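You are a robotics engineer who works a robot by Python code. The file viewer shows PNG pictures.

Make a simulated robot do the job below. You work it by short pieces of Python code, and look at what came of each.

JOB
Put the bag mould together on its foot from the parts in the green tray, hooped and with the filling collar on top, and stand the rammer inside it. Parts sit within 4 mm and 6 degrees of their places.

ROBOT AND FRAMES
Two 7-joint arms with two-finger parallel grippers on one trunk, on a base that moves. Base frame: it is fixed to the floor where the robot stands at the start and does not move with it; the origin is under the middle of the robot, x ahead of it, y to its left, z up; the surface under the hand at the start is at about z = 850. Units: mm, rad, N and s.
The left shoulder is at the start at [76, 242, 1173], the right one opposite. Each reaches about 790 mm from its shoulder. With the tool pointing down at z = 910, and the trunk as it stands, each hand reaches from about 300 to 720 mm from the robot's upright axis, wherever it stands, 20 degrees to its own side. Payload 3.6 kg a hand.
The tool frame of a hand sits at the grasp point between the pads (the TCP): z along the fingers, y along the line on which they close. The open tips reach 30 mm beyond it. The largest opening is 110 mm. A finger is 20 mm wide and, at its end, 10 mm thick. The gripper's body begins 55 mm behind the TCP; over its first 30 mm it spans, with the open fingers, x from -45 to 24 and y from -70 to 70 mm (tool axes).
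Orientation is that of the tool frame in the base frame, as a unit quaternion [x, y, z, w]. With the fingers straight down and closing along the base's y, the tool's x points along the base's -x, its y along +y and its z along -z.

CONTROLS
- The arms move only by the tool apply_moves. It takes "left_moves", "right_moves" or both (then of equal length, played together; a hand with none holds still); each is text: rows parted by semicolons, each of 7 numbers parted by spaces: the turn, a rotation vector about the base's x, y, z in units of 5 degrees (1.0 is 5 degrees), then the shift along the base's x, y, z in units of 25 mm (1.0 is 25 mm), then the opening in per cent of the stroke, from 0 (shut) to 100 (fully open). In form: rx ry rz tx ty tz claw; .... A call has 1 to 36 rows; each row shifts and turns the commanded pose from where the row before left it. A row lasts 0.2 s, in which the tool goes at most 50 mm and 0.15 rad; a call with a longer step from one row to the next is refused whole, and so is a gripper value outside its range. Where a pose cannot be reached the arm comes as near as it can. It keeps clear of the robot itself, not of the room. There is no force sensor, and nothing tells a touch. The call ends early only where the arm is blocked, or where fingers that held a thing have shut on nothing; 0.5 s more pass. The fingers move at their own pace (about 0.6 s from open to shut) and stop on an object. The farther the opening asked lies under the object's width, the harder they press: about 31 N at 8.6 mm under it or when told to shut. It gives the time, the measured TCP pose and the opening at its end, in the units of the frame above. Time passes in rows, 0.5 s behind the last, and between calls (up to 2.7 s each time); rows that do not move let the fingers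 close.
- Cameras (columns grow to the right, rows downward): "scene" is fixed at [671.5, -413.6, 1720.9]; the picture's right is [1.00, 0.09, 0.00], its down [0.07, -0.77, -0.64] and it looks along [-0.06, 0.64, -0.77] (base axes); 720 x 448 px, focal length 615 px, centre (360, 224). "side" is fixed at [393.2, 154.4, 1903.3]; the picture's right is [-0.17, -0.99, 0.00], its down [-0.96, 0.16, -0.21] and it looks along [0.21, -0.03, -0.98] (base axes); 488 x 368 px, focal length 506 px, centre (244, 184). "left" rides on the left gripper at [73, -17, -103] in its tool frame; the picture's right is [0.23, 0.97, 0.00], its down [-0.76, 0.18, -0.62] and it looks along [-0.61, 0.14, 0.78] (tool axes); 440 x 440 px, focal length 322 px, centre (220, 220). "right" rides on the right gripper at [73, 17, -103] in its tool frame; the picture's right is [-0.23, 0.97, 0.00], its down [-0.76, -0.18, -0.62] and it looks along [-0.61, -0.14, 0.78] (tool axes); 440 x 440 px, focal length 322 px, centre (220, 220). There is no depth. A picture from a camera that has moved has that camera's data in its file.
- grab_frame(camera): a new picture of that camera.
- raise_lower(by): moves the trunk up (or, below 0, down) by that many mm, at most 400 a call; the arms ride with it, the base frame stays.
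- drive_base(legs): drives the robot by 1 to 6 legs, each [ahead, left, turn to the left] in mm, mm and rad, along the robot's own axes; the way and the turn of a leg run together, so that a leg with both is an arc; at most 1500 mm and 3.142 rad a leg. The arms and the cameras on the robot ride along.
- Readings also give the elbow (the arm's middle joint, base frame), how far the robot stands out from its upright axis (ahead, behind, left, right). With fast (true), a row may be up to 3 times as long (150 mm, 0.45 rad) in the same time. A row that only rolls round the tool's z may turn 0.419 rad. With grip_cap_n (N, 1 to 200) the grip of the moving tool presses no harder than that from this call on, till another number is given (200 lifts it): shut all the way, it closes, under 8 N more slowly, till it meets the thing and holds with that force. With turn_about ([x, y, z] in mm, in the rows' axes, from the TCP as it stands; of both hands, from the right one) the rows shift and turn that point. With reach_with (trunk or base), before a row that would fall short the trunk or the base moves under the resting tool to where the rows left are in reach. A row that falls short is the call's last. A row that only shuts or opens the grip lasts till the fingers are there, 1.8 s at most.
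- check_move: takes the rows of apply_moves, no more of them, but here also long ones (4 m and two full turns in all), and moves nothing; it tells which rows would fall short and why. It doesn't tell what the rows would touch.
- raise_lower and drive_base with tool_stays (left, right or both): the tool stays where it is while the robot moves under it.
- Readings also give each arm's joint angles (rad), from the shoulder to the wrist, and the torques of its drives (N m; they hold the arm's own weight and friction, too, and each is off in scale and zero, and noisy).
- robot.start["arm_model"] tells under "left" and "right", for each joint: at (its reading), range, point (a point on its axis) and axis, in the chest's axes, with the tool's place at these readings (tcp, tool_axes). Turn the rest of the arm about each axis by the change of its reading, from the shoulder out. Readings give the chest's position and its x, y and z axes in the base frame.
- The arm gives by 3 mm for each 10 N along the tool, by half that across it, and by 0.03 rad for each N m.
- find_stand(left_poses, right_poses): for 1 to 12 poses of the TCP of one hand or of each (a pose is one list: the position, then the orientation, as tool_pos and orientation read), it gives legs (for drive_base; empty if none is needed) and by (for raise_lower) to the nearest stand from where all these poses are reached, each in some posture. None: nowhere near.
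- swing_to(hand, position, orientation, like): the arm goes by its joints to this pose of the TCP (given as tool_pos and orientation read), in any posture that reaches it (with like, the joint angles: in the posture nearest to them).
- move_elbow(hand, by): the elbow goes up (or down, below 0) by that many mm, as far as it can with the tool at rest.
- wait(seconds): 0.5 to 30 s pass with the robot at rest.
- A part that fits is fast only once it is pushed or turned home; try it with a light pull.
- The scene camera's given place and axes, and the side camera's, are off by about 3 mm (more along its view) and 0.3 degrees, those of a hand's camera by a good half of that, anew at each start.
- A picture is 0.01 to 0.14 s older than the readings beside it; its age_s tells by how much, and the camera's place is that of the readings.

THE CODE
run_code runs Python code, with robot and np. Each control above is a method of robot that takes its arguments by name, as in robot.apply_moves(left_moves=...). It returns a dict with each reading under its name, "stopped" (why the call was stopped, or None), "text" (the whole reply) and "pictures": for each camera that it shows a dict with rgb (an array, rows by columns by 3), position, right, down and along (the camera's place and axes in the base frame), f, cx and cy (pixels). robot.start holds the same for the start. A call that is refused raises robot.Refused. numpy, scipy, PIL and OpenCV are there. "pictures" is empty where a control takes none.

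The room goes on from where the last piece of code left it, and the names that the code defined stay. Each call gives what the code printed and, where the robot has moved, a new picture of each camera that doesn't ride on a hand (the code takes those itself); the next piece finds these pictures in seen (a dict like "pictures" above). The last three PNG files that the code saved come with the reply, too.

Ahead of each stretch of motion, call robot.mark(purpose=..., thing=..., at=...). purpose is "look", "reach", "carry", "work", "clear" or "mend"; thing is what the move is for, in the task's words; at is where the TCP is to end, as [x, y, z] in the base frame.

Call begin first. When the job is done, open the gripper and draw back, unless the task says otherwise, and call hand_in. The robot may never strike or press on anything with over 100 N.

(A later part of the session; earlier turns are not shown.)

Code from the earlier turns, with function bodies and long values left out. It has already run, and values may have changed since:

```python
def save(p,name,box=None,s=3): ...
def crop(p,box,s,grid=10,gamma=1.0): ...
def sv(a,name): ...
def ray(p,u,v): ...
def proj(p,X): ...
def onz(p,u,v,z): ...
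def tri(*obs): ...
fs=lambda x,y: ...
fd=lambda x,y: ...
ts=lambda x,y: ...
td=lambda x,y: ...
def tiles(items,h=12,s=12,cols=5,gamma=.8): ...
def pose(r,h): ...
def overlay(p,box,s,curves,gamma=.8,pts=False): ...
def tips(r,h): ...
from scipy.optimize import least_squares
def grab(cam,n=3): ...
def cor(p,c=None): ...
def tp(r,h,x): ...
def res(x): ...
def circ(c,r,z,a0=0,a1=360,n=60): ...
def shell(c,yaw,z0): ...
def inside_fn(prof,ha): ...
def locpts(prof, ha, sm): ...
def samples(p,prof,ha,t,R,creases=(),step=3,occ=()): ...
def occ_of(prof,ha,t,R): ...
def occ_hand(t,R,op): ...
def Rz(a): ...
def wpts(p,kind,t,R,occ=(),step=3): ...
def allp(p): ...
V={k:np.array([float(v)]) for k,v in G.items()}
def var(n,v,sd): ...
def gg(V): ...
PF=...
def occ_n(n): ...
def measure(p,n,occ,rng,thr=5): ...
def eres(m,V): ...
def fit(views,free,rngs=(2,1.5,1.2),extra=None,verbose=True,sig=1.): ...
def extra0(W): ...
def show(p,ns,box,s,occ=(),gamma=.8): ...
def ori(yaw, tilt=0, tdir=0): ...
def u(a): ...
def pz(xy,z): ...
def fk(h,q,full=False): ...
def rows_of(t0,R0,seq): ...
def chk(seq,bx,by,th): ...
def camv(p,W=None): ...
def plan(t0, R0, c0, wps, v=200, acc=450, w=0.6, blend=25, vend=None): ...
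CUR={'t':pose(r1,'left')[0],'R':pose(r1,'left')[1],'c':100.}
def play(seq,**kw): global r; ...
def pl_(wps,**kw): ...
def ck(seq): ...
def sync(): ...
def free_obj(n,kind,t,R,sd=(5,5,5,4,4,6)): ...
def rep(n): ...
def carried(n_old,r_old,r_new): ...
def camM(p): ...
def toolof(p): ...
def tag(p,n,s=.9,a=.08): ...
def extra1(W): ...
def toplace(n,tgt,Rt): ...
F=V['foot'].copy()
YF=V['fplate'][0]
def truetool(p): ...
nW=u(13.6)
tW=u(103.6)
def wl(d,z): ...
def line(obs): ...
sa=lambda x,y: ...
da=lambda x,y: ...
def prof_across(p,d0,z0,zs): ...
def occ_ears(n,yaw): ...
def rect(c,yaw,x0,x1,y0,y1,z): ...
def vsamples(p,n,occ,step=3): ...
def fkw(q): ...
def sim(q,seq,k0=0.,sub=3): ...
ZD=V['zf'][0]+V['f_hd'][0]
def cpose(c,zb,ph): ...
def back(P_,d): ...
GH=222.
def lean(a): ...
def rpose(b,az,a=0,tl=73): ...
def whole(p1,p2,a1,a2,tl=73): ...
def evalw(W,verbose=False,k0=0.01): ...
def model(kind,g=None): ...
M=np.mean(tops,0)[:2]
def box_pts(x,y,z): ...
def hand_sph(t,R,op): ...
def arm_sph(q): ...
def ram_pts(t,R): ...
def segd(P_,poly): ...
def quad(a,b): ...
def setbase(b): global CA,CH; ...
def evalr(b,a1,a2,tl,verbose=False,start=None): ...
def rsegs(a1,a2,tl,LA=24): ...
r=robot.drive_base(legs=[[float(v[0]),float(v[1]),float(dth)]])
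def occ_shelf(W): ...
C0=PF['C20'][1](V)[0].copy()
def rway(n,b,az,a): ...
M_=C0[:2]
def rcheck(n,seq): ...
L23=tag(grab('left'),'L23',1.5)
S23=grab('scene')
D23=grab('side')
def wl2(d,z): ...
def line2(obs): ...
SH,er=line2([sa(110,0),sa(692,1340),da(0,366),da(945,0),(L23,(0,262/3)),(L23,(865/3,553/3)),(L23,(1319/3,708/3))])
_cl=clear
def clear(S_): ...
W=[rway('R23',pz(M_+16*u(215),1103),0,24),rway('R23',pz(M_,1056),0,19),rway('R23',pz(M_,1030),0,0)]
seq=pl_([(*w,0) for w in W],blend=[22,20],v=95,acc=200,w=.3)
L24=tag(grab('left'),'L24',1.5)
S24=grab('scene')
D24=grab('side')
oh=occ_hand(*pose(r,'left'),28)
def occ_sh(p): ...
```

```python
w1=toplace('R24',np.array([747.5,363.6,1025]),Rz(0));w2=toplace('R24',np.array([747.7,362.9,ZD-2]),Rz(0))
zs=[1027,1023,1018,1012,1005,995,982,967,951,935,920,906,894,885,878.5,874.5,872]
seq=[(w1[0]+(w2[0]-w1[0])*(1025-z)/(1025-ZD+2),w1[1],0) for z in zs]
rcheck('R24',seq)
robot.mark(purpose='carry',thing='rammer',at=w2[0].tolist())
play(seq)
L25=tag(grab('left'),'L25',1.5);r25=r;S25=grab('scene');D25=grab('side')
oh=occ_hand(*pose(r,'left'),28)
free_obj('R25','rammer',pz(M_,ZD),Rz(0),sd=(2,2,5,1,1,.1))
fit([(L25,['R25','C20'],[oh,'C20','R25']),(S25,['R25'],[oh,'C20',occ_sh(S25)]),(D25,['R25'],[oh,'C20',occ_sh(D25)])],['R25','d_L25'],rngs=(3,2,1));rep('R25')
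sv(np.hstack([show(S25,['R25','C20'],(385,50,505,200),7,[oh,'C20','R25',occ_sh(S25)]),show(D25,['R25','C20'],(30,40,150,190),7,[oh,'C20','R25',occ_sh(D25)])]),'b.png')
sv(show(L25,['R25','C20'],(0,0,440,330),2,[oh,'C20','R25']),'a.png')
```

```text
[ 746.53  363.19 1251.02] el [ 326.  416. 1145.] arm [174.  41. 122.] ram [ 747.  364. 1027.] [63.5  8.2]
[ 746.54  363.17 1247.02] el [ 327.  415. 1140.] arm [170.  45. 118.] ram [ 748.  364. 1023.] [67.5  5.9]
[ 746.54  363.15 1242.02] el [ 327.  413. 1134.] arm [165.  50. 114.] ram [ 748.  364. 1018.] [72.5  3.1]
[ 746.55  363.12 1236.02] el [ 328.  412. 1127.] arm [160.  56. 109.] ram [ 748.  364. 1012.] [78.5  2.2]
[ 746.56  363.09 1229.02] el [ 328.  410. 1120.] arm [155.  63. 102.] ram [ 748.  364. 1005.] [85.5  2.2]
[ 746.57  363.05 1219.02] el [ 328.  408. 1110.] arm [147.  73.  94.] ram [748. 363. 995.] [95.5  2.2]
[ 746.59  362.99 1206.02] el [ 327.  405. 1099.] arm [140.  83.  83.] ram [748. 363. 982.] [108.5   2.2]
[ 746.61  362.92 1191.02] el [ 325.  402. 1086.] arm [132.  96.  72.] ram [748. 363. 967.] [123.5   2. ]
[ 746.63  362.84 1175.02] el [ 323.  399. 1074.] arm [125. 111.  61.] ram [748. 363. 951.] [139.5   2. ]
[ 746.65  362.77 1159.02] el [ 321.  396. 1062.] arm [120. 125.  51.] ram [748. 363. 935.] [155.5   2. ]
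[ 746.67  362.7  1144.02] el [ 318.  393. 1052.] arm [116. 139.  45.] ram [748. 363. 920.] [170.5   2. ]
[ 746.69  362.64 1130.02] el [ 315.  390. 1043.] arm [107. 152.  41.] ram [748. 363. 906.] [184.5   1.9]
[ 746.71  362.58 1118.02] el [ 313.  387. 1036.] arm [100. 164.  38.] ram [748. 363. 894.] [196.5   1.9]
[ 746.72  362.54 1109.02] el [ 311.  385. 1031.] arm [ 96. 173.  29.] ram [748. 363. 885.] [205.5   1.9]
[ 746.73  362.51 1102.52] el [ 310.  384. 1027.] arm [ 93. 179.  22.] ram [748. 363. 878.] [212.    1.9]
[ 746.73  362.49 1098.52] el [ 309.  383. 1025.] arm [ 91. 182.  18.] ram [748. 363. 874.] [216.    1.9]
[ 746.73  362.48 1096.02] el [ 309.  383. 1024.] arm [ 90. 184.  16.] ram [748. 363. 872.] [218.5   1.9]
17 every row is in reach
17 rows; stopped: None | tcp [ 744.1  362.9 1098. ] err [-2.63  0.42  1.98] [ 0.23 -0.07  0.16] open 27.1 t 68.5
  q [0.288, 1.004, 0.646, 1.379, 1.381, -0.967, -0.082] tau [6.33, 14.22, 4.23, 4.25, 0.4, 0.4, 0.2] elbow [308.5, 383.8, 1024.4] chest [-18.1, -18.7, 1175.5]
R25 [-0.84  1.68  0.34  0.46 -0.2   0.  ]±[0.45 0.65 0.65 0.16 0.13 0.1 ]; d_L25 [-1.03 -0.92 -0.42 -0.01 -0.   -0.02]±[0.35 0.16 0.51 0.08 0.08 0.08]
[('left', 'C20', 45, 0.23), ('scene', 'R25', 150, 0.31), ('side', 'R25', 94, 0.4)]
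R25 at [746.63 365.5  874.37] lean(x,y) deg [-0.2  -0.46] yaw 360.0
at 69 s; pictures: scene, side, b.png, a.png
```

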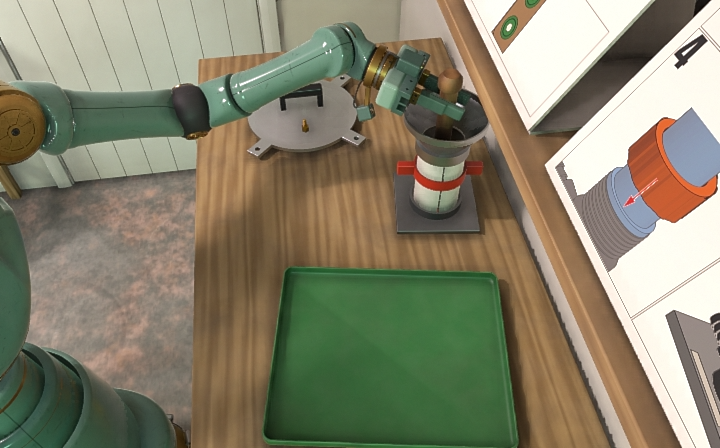

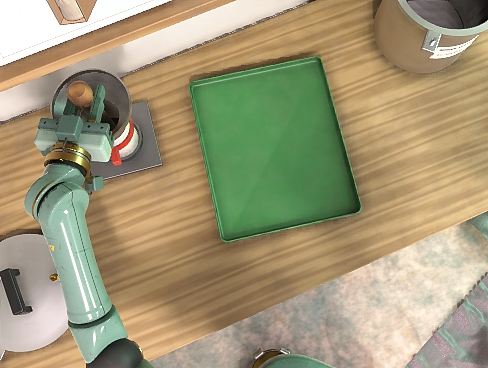

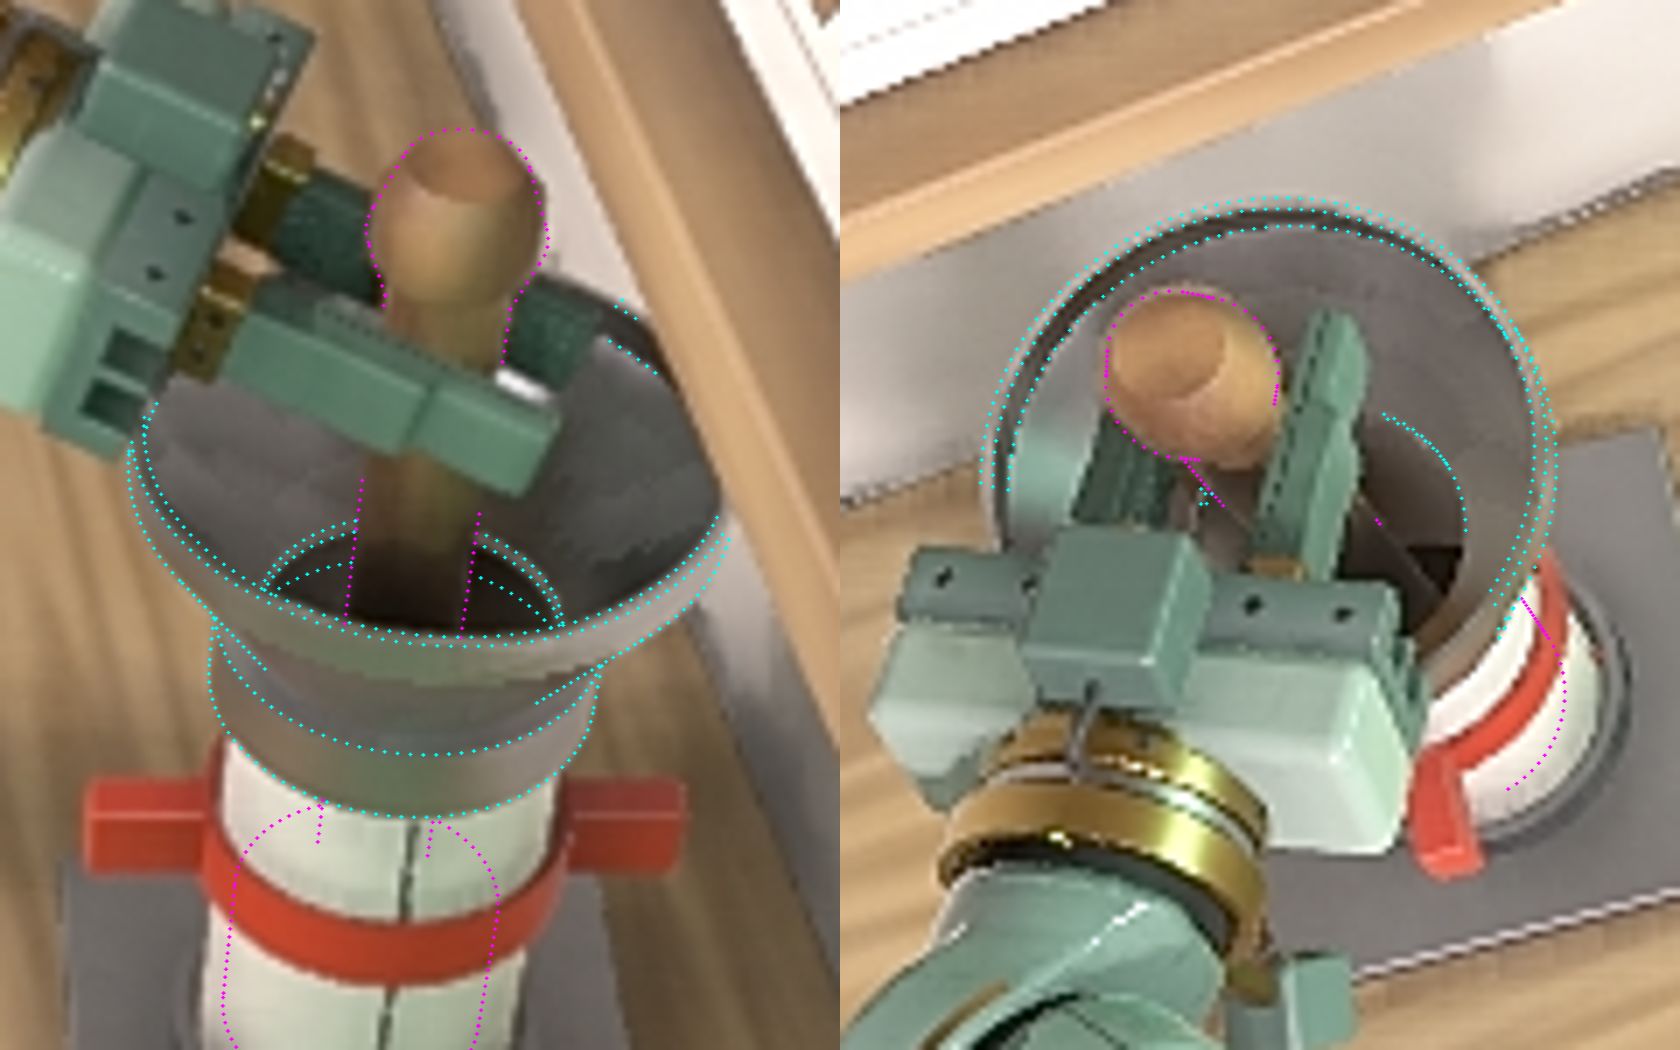

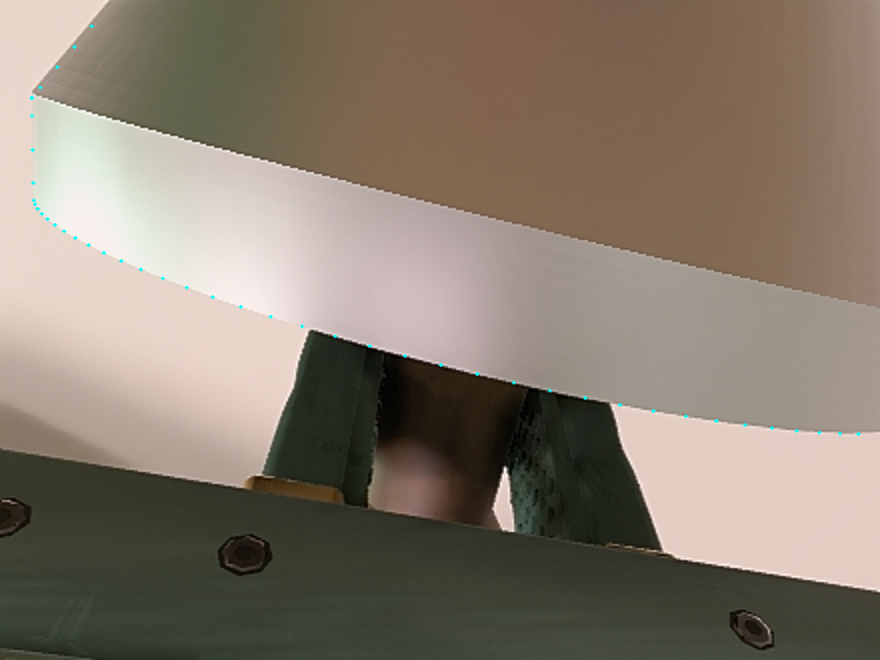

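```python
t,R=CUR['t']+[0,0,1.5],CUR['R']
w=back((t,R),170)
robot.mark(purpose='clear',thing='rammer',at=w[0].tolist())
seq=[(t,R,32),(t,R,50)]+plan(t,R,50,[(*w,100)],v=170)
o=sim(r['left_joint angles'],seq);print(np.min([clear(np.vstack([arm_sph(x[0]),hand_sph(y[0],y[1],y[2]*1.1)]))[:3] for x,y in zip(o,seq)],0))
play(seq)
S26=grab('scene',6);D26=grab('side',6);L26=tag(grab('left'),'L26',1.5)
free_obj('Af','shell',pz(F,864),Rz(180+YF),sd=(1,1,1,1,1,3));free_obj('Bf','shell',pz(F,864),Rz(YF),sd=(1,1,1,1,1,3))
free_obj('Hf','hoop',pz(M,935),Rz(0),sd=(2,2,3,2,2,.1));free_obj('Cf','collar',C0,Rz(0),sd=(4,4,4,5,5,.1));free_obj('Rf','rammer',pz(M,ZD),Rz(0),sd=(3,3,5,.3,.3,.1))
ns=['Af','Bf','Hf','Cf','Rf'];oc=ns+['foot',occ_ears('Hf',5.2),occ_hand(*pose(r,'left'),110)]
fit([(S26,ns,oc+[occ_sh(S26)]),(D26,ns,oc+[occ_sh(D26)]),(L26,['Cf','Rf'],oc)],ns+['d_L26'],rngs=(2.5,1.5,1),verbose=False)
for n in ns+['foot']: rep(n)
sv(np.hstack([crop(S26,(380,55,505,240),6),crop(D26,(40,45,175,230),6)]),'a.png')
sv(np.hstack([show(S26,ns+['foot'],(380,55,505,240),6,oc),show(D26,ns+['foot'],(40,45,175,230),6,oc)]),'b.png')
sv(show(L26,['Cf','Rf'],(0,0,440,330),2,oc),'c.png')
```

```text
[ 60.25 182.29  17.09]
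10 rows; stopped: None | tcp [ 589.1  404.4 1140.9] err [ 0.63 -1.19 -1.28] [-0.1   0.07  0.03] open 108.1 t 71.0
  q [-0.129, 0.808, 1.295, 1.894, 1.614, -1.414, 0.148] tau [1.53, 13.65, 4.65, 4.11, 0.27, 0.83, 0.09] elbow [217.3, 407.1, 982.0] chest [-16.9, -19.7, 1174.9]
Af at [748.08 362.54 863.89] lean(x,y) deg [-0.1   0.26] yaw 185.66
Bf at [747.61 362.4  864.28] lean(x,y) deg [0.04 0.05] yaw 1.99
Hf at [748.47 363.8  934.75] lean(x,y) deg [-0.43 -0.1 ] yaw 360.0
Cf at [747.49 364.08 995.13] lean(x,y) deg [ 0.05 -0.09] yaw 0.0
Rf at [745.4  362.54 874.25] lean(x,y) deg [0.04 0.02] yaw 360.0
foot at [747.75 362.05 860.69] lean(x,y) deg [0. 0.] yaw 0.0
at 71 s; pictures: scene, side, a.png, b.png, c.png
```

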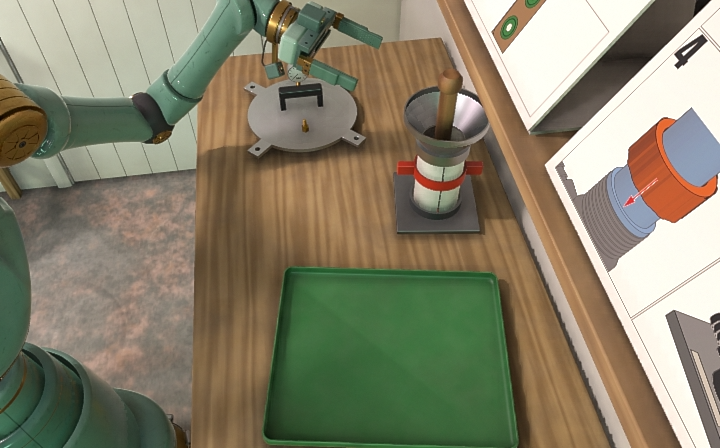

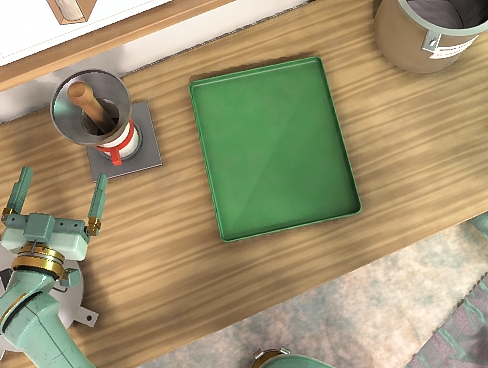

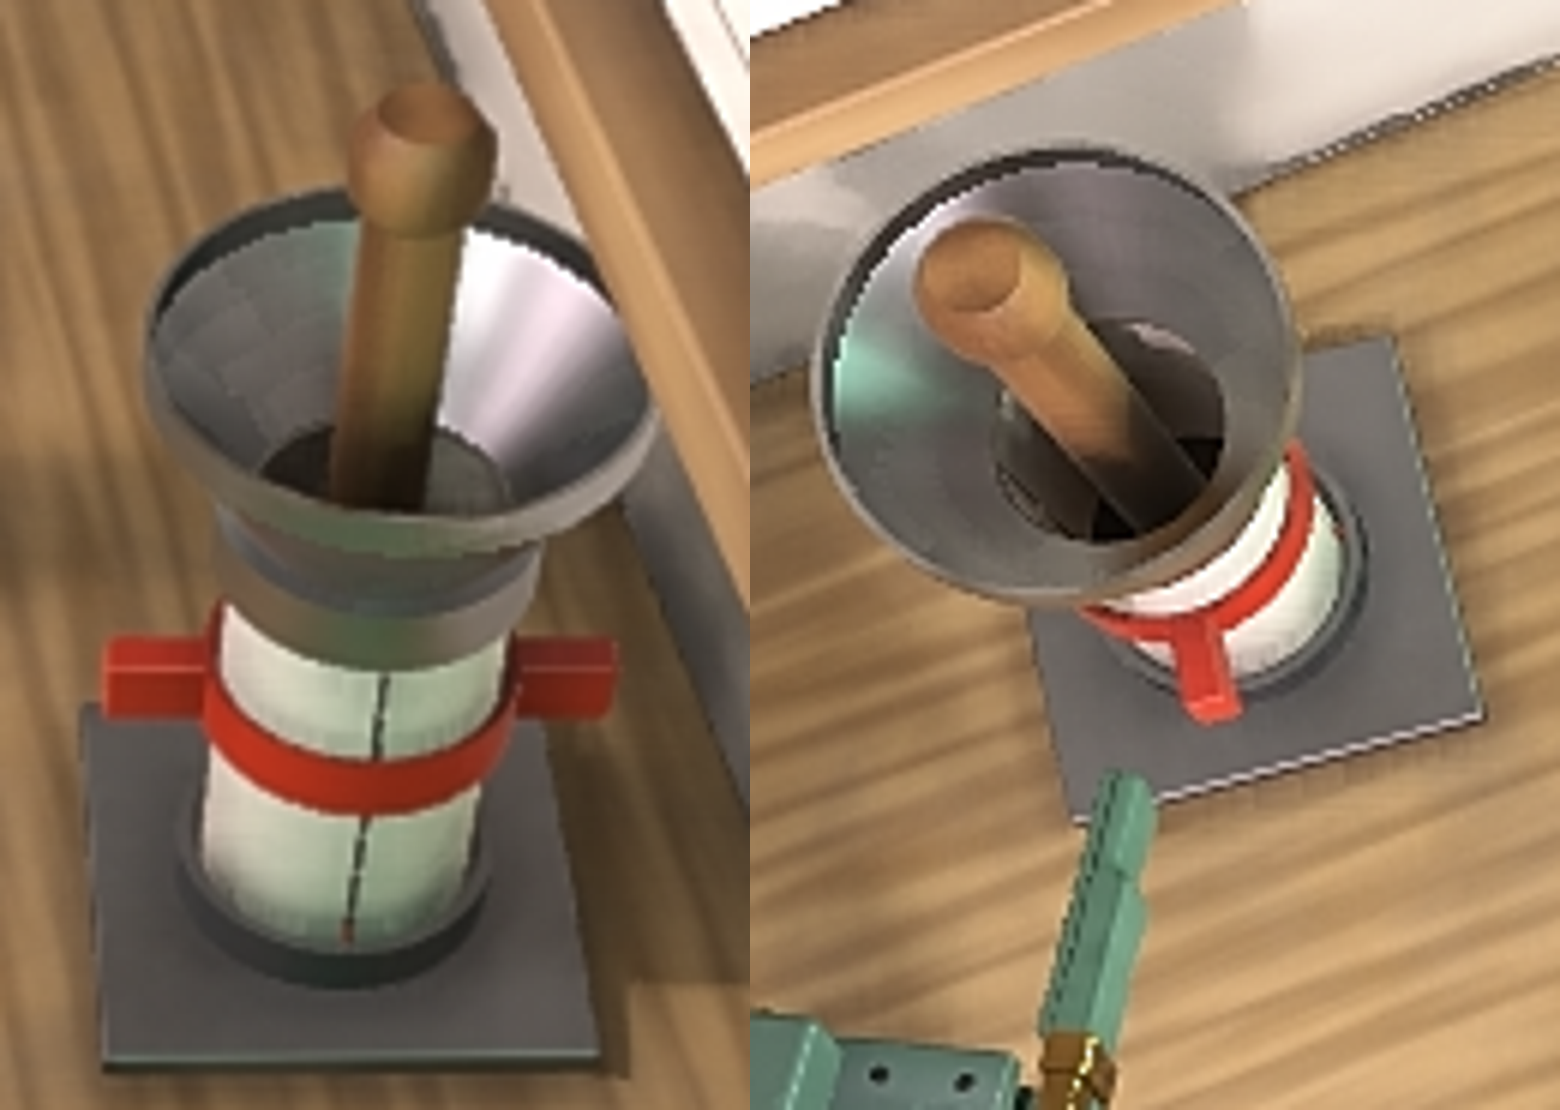

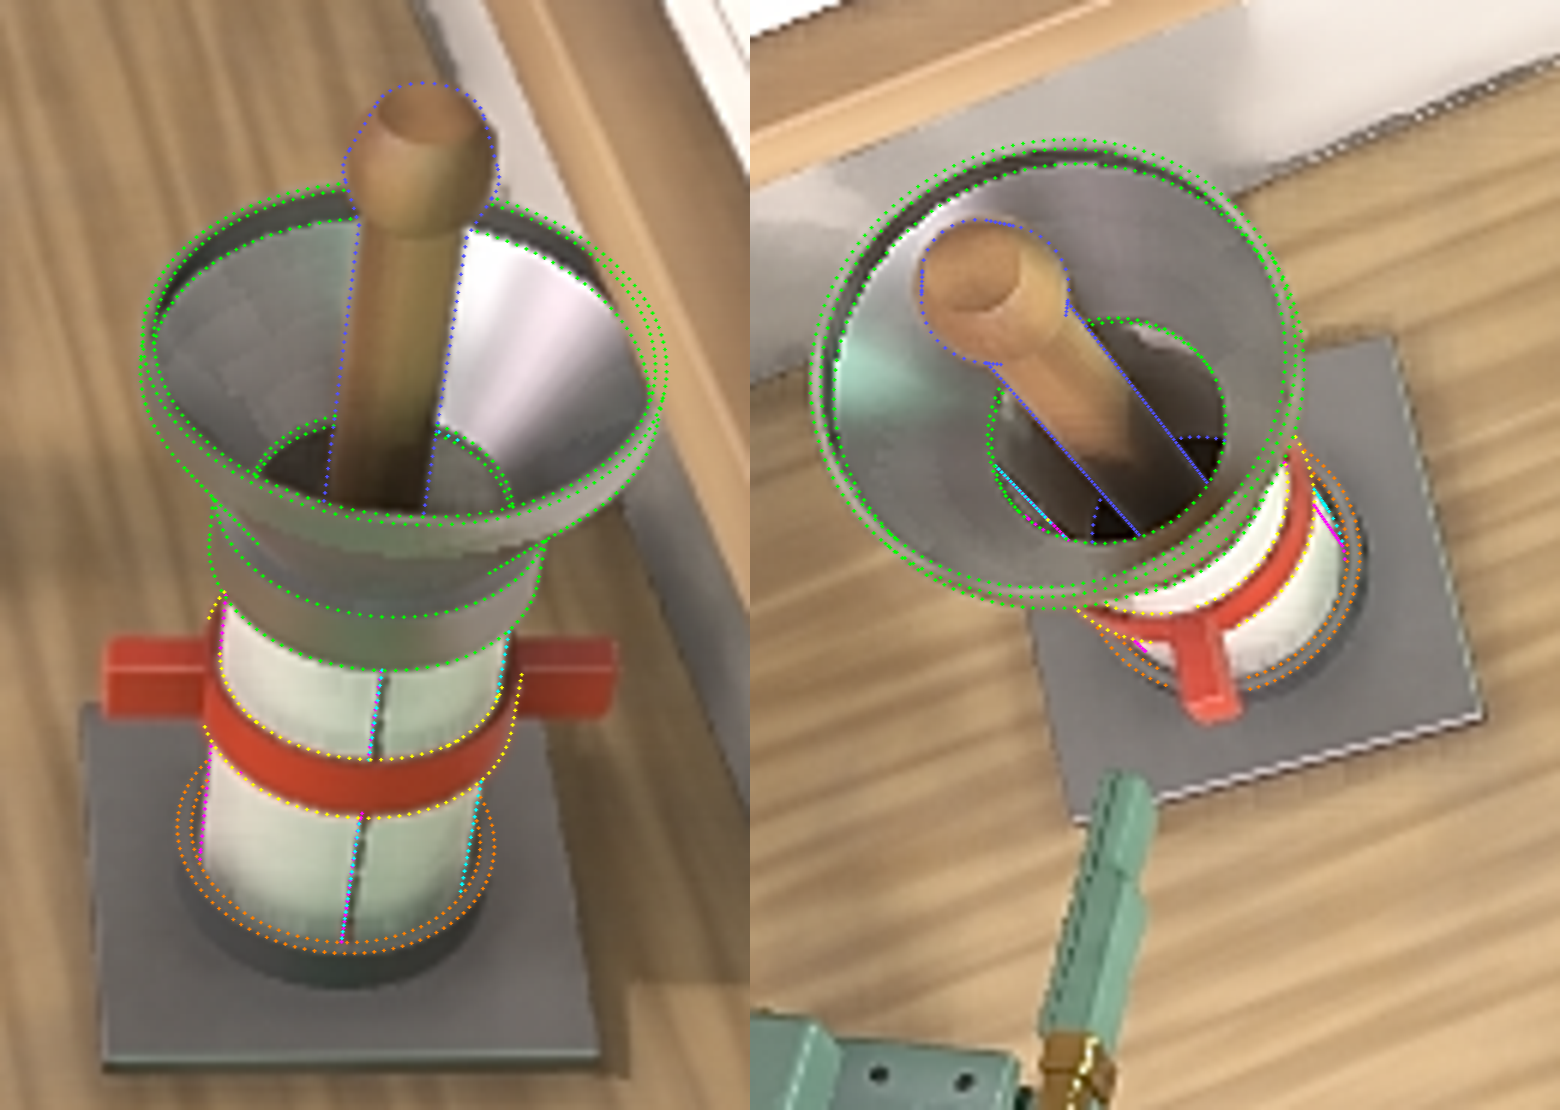

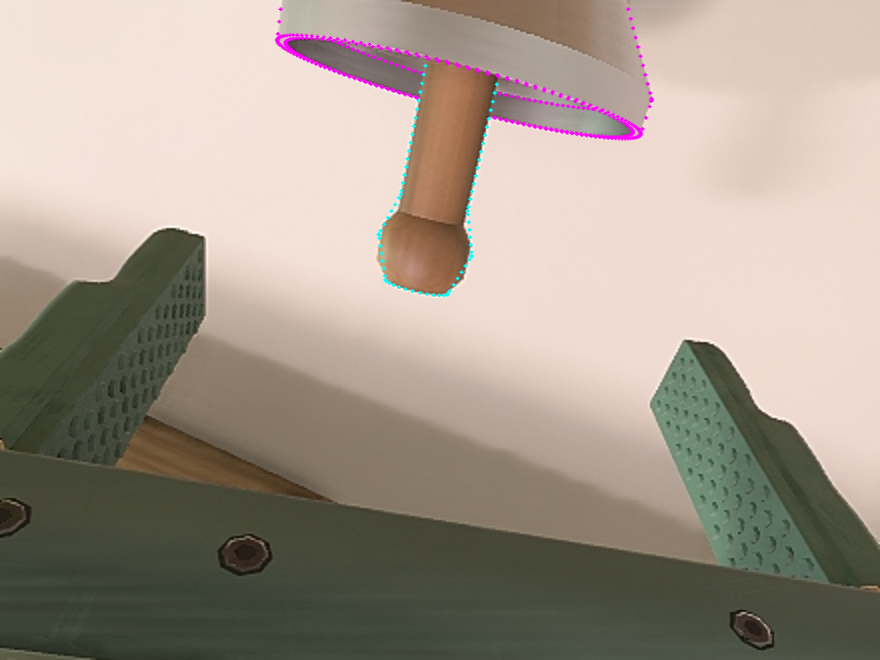

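Request:
hand_in()

```text
Handed in.
```

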